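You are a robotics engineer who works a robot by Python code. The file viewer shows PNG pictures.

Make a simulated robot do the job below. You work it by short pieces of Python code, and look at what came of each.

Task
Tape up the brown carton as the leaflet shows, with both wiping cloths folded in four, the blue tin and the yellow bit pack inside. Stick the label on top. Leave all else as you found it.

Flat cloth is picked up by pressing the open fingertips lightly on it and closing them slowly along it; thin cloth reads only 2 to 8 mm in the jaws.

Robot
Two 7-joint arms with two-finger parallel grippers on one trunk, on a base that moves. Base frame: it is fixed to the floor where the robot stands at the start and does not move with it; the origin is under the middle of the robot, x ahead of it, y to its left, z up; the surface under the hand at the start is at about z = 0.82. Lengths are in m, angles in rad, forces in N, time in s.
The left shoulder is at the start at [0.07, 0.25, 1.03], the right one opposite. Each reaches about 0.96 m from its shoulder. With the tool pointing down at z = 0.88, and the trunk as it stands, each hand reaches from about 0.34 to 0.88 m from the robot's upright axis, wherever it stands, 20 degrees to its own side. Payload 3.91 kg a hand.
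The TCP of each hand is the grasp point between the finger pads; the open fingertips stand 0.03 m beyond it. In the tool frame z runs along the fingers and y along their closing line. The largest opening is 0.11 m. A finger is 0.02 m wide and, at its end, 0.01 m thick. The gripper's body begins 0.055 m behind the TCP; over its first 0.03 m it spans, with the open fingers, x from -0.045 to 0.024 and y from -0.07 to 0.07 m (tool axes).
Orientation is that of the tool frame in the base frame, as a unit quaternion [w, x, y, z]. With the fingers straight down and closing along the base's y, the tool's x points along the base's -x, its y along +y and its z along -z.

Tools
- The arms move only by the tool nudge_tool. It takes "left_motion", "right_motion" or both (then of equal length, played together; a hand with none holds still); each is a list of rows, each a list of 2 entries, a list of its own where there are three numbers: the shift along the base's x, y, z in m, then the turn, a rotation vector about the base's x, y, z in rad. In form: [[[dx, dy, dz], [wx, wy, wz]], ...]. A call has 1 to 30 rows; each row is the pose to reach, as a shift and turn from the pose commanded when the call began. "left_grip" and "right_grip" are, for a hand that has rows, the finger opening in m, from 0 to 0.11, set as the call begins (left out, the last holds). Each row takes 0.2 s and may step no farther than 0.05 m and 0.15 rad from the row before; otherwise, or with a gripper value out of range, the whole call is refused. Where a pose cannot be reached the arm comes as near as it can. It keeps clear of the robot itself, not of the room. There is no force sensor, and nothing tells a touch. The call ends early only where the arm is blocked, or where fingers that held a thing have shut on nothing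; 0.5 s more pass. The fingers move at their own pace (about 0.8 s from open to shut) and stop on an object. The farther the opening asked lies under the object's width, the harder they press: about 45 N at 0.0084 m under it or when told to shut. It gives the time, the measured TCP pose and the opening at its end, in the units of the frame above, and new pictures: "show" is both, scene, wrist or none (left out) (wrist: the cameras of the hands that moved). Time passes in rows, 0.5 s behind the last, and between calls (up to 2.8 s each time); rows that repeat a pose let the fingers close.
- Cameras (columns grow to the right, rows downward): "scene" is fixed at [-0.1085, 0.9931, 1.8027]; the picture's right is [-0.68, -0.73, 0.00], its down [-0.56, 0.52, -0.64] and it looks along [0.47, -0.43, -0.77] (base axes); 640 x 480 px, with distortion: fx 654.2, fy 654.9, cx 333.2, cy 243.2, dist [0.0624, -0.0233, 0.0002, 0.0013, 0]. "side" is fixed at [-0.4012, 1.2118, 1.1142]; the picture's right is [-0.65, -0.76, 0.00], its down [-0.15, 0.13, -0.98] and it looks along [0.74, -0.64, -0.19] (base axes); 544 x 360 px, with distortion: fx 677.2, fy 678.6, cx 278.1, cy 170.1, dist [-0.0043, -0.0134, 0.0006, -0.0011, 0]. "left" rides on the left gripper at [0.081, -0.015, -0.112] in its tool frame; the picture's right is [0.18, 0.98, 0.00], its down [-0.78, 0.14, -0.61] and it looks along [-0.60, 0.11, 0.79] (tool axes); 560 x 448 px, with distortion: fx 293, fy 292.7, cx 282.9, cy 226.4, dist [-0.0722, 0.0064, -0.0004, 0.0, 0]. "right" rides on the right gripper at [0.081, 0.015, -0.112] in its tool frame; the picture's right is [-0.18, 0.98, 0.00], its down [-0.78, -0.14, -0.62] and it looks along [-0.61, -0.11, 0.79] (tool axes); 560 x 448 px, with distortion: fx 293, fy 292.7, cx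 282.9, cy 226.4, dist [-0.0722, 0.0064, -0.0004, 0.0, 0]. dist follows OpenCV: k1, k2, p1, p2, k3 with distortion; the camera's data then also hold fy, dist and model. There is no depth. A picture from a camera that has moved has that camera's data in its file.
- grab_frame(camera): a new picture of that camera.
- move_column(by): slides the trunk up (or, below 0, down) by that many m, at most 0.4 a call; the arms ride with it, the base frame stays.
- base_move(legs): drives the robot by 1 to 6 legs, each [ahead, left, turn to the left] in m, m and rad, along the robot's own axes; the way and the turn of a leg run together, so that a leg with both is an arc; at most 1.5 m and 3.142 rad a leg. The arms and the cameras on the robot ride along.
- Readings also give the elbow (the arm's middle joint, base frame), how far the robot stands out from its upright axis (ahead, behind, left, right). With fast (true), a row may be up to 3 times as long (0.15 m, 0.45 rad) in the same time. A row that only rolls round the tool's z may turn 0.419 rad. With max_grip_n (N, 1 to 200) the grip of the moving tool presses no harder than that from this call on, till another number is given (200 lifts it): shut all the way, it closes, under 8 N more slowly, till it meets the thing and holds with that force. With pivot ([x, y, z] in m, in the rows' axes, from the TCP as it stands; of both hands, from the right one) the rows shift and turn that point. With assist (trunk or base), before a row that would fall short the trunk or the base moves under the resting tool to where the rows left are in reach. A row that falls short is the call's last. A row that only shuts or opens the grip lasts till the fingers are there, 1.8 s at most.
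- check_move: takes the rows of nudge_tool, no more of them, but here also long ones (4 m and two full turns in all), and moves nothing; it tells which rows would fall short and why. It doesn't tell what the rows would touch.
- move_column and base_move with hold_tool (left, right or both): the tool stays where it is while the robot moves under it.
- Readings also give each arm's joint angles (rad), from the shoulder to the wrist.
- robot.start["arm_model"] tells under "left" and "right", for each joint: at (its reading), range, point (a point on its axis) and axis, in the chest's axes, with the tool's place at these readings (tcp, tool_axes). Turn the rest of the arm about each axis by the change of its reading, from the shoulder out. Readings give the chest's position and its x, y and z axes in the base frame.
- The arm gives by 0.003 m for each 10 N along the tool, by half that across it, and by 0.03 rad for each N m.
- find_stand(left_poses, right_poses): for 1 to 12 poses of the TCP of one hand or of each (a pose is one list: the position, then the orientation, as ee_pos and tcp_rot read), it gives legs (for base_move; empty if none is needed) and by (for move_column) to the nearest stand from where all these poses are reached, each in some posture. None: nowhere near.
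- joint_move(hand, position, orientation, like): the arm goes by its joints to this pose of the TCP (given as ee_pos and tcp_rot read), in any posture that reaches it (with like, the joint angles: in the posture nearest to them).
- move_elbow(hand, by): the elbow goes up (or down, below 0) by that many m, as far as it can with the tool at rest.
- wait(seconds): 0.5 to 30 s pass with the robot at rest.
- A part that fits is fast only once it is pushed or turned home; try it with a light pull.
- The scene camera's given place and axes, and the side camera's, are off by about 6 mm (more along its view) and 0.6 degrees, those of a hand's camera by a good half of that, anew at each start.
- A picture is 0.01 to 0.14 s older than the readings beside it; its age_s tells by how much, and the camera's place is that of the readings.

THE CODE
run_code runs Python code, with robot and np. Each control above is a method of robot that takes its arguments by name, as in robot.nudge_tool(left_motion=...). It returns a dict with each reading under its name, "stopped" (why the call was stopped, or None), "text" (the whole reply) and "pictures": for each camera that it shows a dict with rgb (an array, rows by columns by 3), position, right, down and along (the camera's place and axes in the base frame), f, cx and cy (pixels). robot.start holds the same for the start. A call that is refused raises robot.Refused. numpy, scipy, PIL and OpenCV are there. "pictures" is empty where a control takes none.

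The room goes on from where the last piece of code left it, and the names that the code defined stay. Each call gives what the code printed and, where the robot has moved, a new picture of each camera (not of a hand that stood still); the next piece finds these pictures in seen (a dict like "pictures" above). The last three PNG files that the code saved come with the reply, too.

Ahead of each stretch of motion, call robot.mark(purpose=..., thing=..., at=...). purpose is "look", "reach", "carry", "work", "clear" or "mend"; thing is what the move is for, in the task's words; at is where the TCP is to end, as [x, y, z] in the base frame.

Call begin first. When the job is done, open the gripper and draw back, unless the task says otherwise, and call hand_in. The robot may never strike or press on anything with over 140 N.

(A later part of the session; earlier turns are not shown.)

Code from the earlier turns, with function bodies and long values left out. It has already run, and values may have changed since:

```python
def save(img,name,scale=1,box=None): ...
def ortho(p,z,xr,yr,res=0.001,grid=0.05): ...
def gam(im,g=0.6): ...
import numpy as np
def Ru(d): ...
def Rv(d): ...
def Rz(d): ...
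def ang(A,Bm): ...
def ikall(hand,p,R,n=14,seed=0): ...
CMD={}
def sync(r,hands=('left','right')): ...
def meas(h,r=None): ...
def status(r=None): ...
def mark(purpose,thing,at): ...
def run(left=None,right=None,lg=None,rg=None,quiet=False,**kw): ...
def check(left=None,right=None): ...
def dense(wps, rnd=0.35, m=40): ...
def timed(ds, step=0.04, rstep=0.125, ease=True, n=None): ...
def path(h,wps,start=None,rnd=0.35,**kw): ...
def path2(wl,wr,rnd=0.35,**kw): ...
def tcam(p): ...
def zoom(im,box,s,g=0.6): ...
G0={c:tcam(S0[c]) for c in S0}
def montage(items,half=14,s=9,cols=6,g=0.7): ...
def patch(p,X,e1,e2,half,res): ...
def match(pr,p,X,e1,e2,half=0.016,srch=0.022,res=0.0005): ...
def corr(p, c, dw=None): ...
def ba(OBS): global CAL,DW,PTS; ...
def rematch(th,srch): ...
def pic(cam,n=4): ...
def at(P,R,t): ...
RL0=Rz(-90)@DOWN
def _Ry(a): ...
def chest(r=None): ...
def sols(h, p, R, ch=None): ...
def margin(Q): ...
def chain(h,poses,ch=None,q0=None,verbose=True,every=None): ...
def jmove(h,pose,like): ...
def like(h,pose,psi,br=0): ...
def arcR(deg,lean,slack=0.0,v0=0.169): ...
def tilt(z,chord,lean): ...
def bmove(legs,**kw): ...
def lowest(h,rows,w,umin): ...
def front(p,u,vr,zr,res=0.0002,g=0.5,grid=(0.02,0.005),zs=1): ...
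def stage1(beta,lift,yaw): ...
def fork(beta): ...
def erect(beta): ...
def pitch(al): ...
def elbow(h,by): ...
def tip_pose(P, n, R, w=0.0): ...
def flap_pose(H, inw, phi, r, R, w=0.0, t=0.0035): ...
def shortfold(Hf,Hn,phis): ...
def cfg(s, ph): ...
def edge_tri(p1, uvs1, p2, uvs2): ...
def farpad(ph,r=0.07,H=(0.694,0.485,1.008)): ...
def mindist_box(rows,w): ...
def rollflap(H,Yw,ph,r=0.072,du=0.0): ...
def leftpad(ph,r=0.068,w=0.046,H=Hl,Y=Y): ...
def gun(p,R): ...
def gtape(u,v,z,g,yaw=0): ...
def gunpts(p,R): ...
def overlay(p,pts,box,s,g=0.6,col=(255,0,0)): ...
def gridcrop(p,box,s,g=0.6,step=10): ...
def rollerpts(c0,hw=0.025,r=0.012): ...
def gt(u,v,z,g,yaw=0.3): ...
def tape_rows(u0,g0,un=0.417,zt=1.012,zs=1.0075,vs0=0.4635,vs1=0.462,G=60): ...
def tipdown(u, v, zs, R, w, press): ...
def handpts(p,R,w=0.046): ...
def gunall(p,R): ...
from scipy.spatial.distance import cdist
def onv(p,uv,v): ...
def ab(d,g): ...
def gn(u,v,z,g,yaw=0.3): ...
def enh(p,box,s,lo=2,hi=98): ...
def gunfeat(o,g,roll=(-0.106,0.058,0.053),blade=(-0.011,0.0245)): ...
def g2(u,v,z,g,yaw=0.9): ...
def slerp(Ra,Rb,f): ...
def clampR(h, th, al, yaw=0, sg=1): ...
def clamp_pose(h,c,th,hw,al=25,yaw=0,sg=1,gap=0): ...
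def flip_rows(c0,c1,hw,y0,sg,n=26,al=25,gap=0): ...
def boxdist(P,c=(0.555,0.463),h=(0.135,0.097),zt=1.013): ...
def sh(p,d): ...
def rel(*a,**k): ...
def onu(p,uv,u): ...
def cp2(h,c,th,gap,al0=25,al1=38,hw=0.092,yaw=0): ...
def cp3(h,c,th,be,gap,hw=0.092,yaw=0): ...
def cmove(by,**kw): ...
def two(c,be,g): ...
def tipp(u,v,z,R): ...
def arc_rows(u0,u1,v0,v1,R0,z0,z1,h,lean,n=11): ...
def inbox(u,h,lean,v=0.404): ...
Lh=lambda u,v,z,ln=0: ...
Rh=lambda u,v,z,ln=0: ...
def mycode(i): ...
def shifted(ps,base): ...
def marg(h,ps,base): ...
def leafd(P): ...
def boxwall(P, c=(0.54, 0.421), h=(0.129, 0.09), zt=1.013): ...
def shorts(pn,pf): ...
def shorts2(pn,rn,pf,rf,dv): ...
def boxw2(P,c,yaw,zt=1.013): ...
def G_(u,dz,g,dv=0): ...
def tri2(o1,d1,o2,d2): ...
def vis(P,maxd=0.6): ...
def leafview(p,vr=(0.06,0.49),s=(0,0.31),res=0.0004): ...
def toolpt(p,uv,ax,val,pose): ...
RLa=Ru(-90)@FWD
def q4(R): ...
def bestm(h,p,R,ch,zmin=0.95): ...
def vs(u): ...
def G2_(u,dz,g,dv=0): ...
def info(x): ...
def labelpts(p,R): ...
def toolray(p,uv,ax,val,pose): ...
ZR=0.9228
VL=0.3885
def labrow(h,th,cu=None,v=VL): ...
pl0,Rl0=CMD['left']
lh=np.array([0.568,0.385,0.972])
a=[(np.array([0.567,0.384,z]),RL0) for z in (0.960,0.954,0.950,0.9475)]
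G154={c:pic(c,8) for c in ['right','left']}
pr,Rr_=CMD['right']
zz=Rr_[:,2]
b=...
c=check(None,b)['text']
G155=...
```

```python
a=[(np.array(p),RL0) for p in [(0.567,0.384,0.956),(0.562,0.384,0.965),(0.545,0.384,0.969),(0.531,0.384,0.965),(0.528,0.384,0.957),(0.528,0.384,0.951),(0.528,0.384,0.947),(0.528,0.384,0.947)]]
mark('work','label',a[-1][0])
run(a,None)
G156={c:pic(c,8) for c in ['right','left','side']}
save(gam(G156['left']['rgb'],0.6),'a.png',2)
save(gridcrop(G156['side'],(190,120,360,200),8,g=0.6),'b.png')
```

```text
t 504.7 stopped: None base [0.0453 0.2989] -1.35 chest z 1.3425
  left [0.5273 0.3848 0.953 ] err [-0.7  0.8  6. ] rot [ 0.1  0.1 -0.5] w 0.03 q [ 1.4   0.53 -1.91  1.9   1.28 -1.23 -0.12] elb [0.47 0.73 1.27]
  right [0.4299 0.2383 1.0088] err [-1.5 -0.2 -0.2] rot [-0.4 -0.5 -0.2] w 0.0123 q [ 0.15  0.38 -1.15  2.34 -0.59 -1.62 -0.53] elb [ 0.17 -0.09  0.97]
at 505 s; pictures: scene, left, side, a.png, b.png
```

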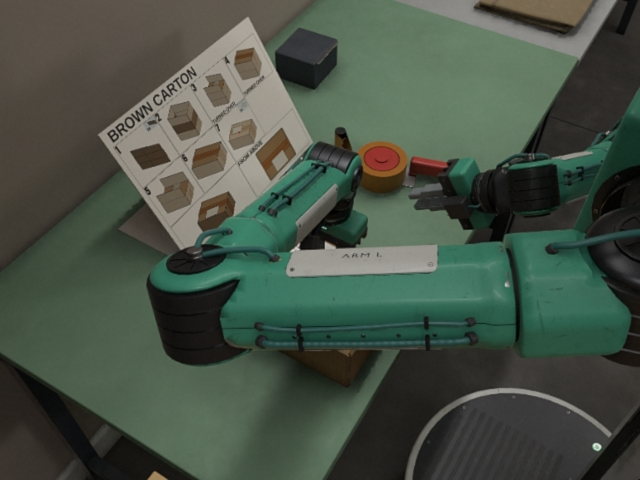

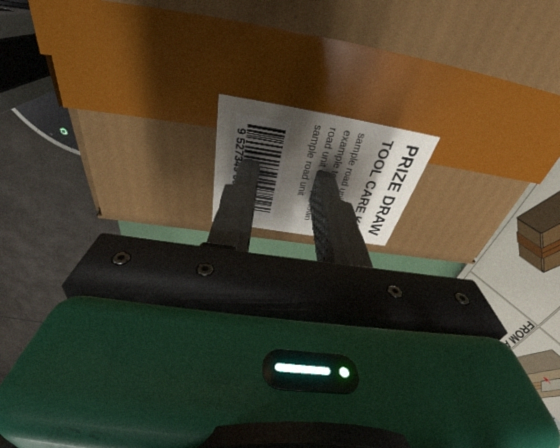

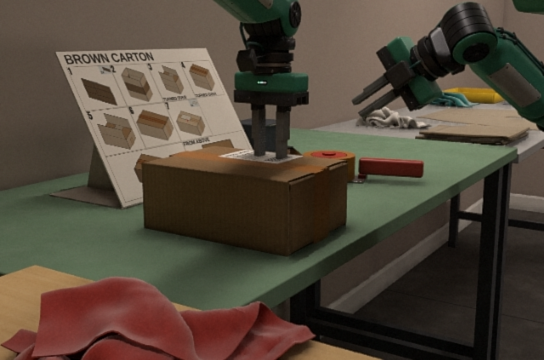

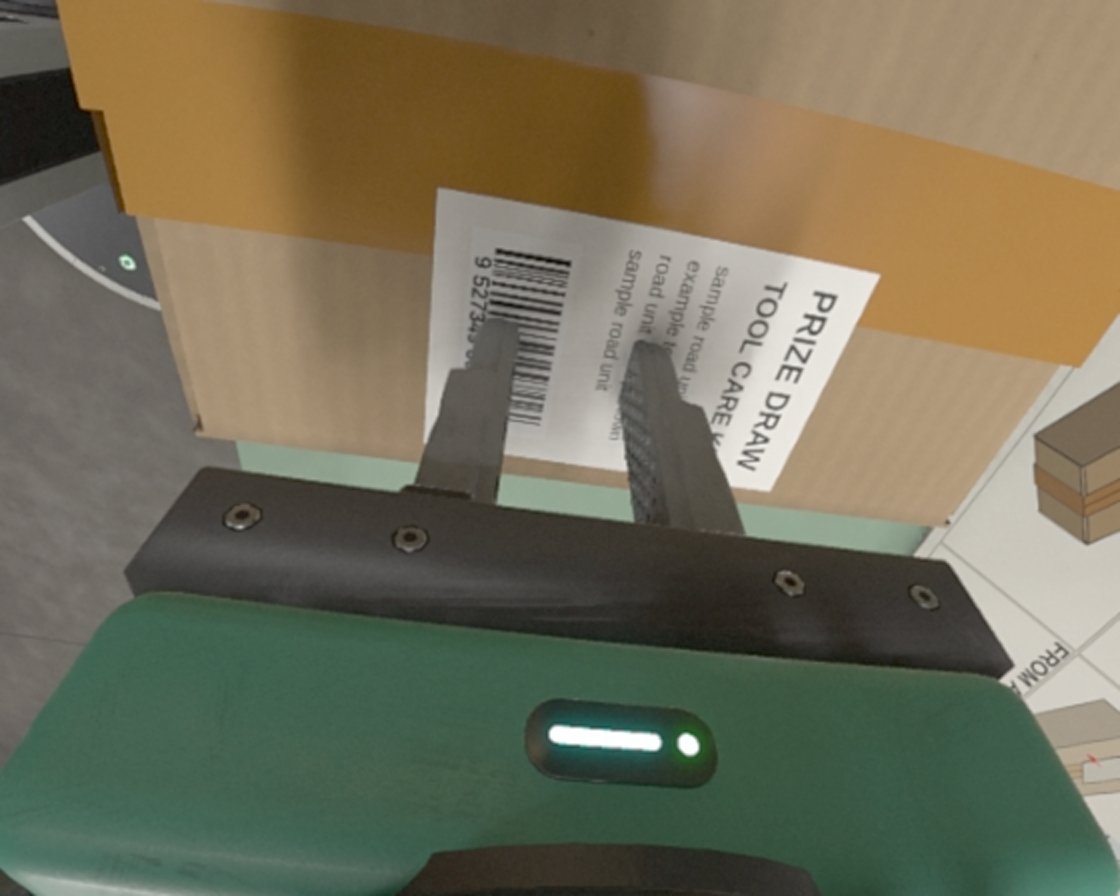

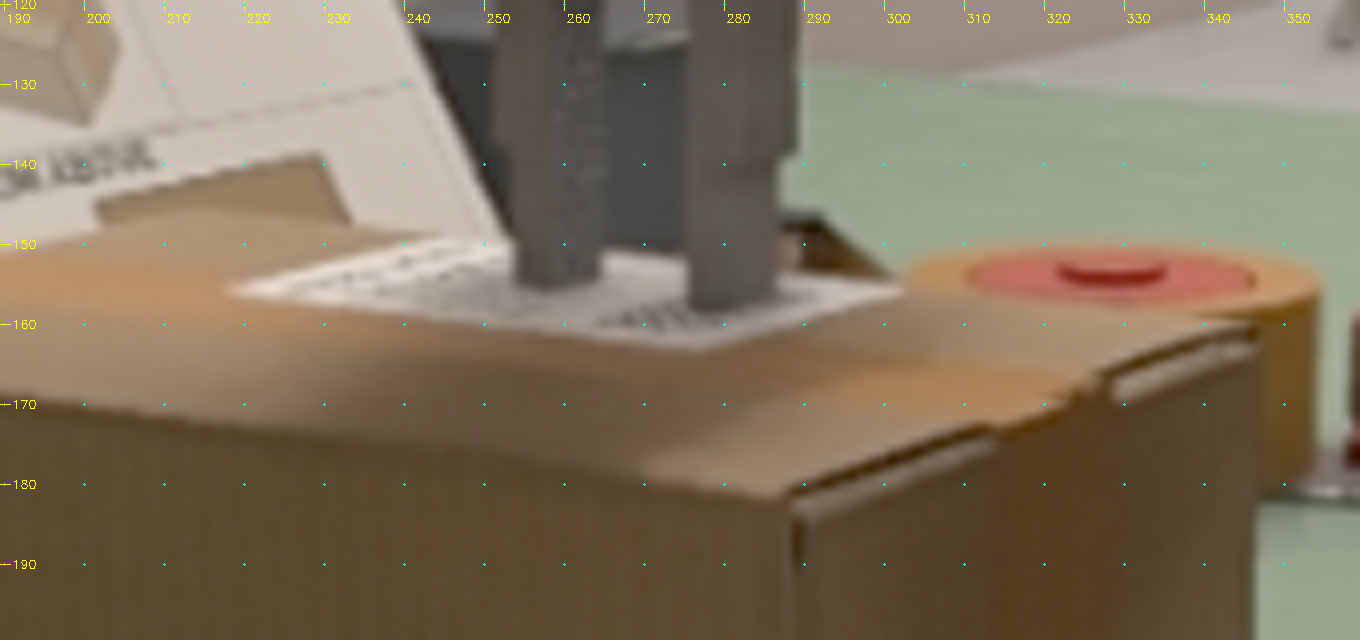

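```python
a=[(np.array([0.528,0.384,0.957]),RL0)]+path('left',[((0.526,0.39,0.995),RL0),((0.515,0.46,1.07),RL0),((0.50,0.53,1.11),RL0)],start=(np.array([0.528,0.384,0.957]),RL0),step=0.04)
c=check(a,None)['text']
mark('clear','brown carton',a[-1][0])
run(a[:2],None,quiet=True)
pr,Rr_=CMD['right']
run(a[2:],[(pr,Rr_)],lg=0.11,rg=0.11,max_grip_n=200)
G157={c:pic(c,10) for c in ['right','left','side','scene']}
save(np.hstack([gam(G157['left']['rgb'],0.6),gam(G157['right']['rgb'],0.6)]),'a.png',1.5)
save(np.vstack([gridcrop(G['side'],(190,135,360,185),8,g=0.6) for G in (G155,G156,G157)]),'b.png')
save(gam(ortho(G157['left'],0.923,(0.38,0.72),(0.31,0.56),0.0003),0.7),'c.png')
```

```text
every row is in reach
t 508.0 stopped: None base [0.0453 0.2988] -1.35 chest z 1.3421
  left [0.4999 0.5318 1.1096] err [-0.1  1.8 -0.4] rot [ 0.2 -0.  -0.5] w 0.1098 q [ 1.67  1.   -1.81  2.22  1.51 -1.42 -0.34] elb [0.36 0.87 1.36]
  right [0.4296 0.2383 1.0081] err [-1.9 -0.2 -0.9] rot [-0.4 -0.2 -0.2] w 0.1098 q [ 0.15  0.38 -1.15  2.34 -0.59 -1.62 -0.54] elb [ 0.17 -0.09  0.97]
at 508 s; pictures: scene, right, left, side, a.png, b.png, c.png
```

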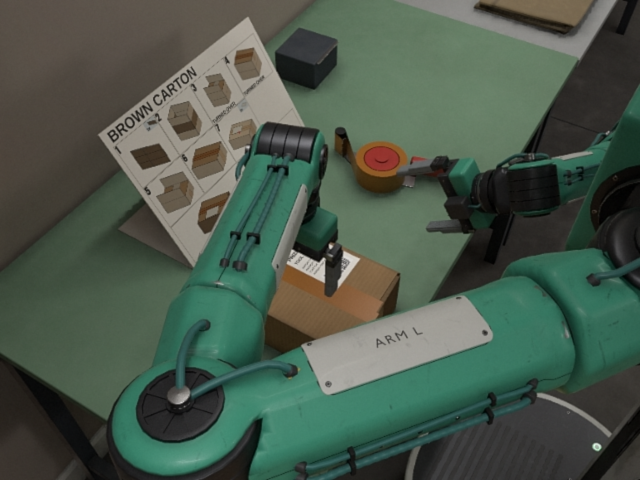

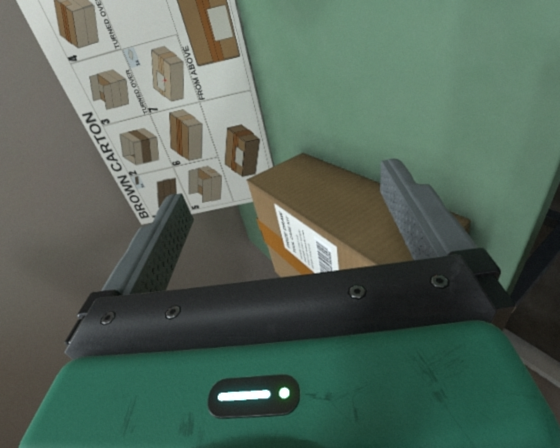

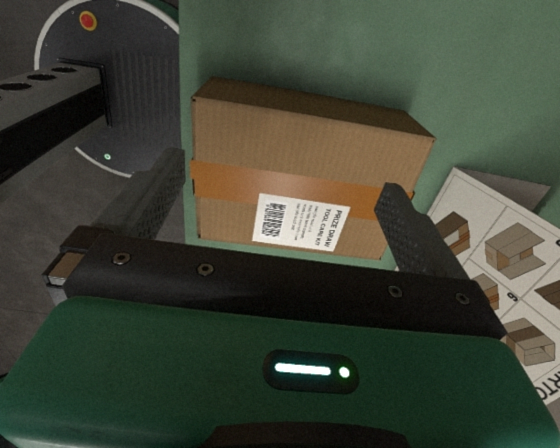

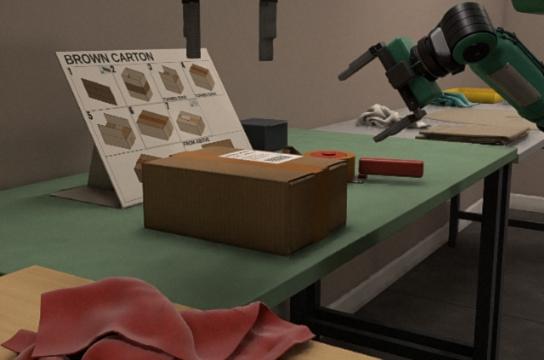

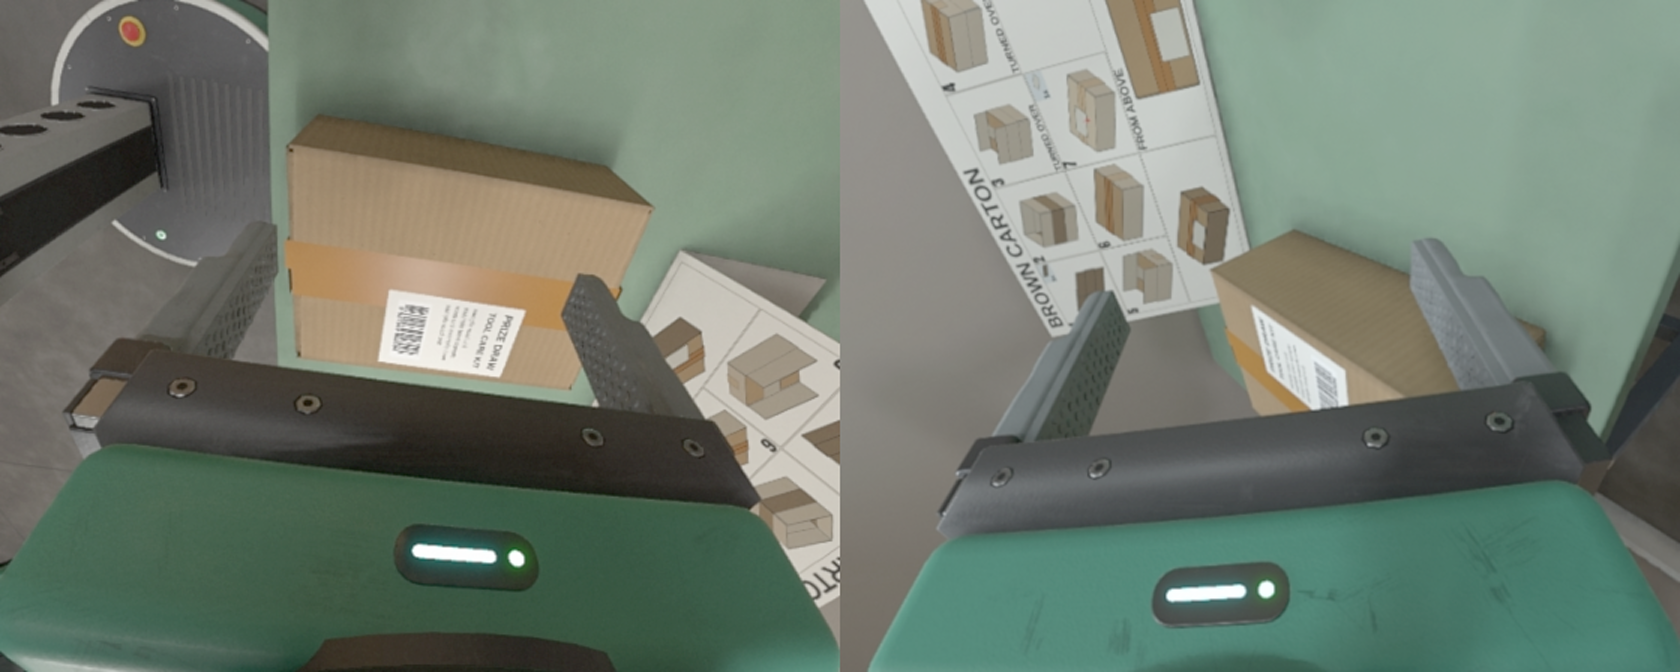

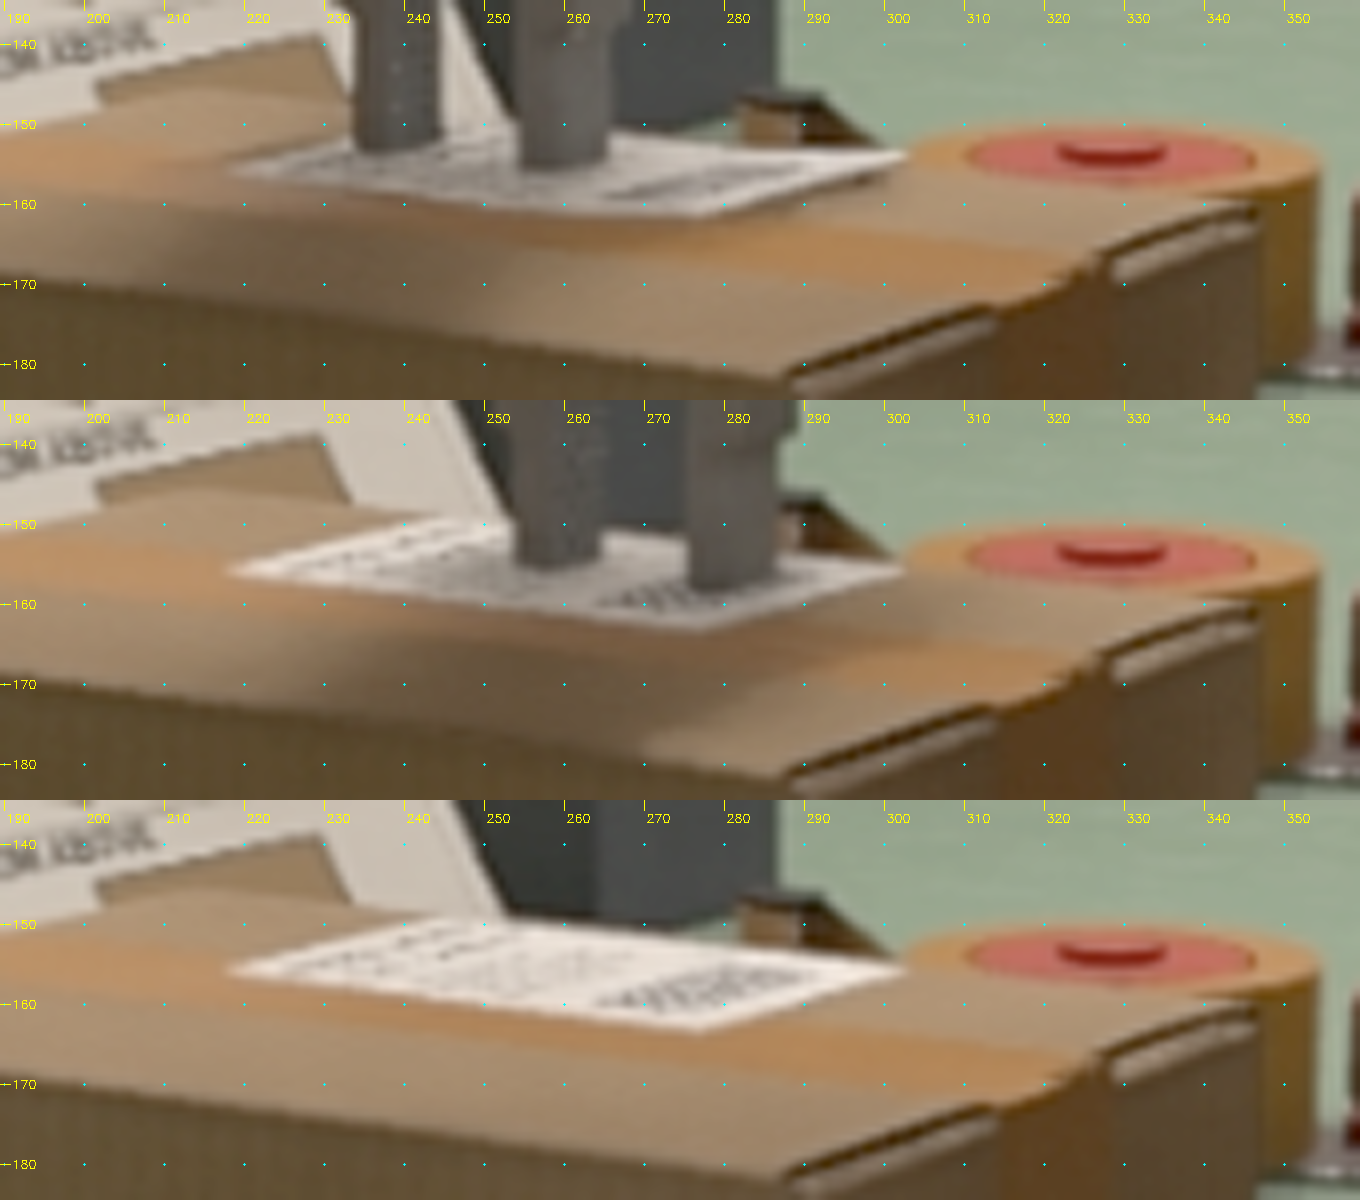

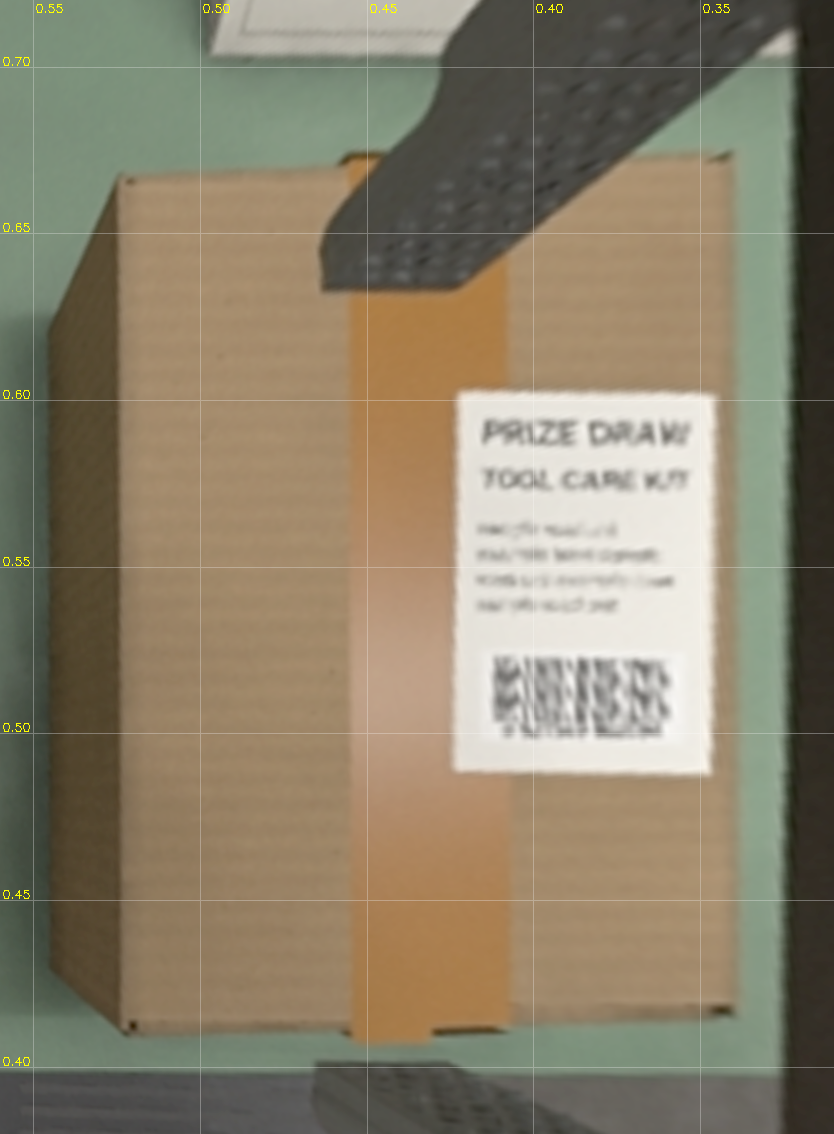

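```python
save(np.hstack([gam(G0['scene']['rgb'],0.7),gam(G157['scene']['rgb'],0.7)]),'a.png',1.4)
save(np.hstack([gam(G0['side']['rgb'],0.7),gam(G157['side']['rgb'],0.7)]),'b.png',1.6)
```

```text
at 508 s; pictures: a.png, b.png
```

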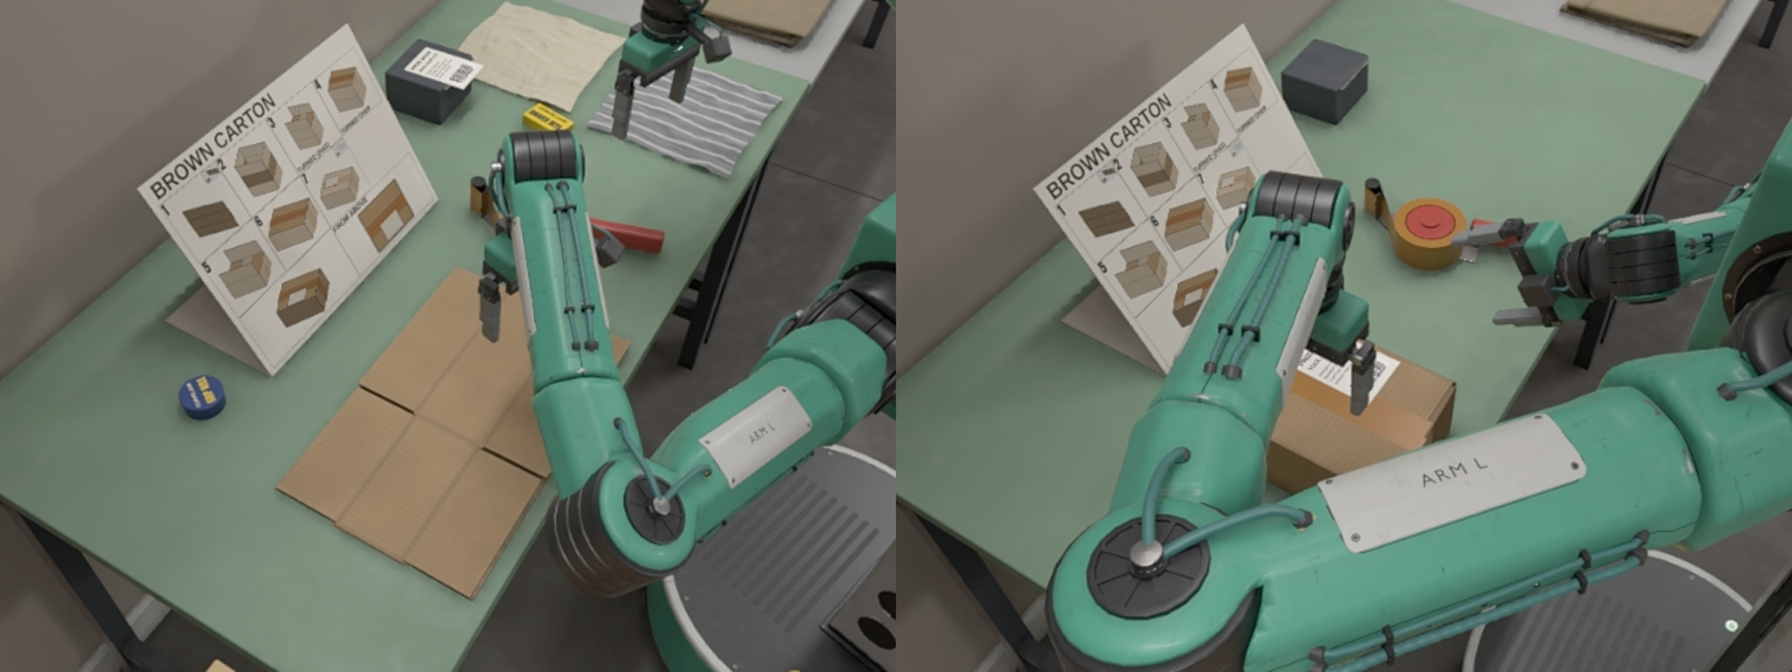

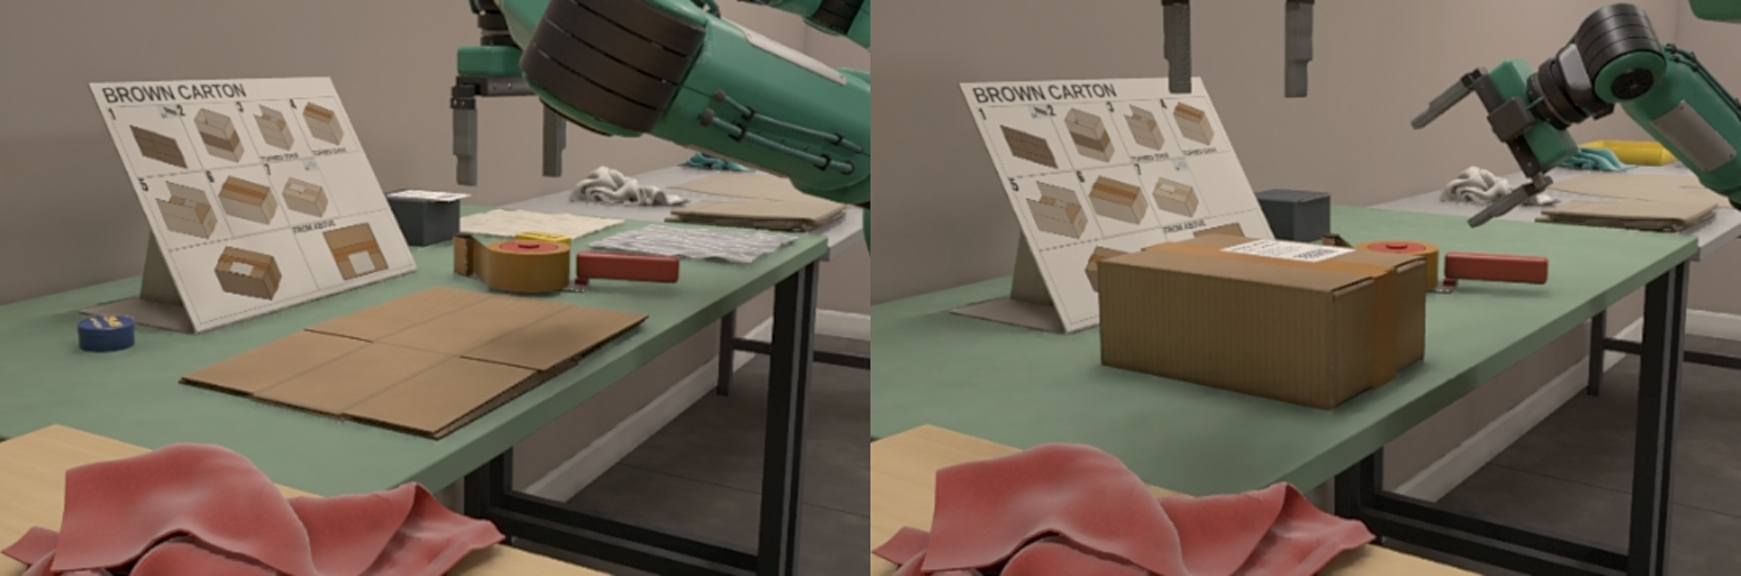

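Request:
hand_in()

```text
Handed in.
```

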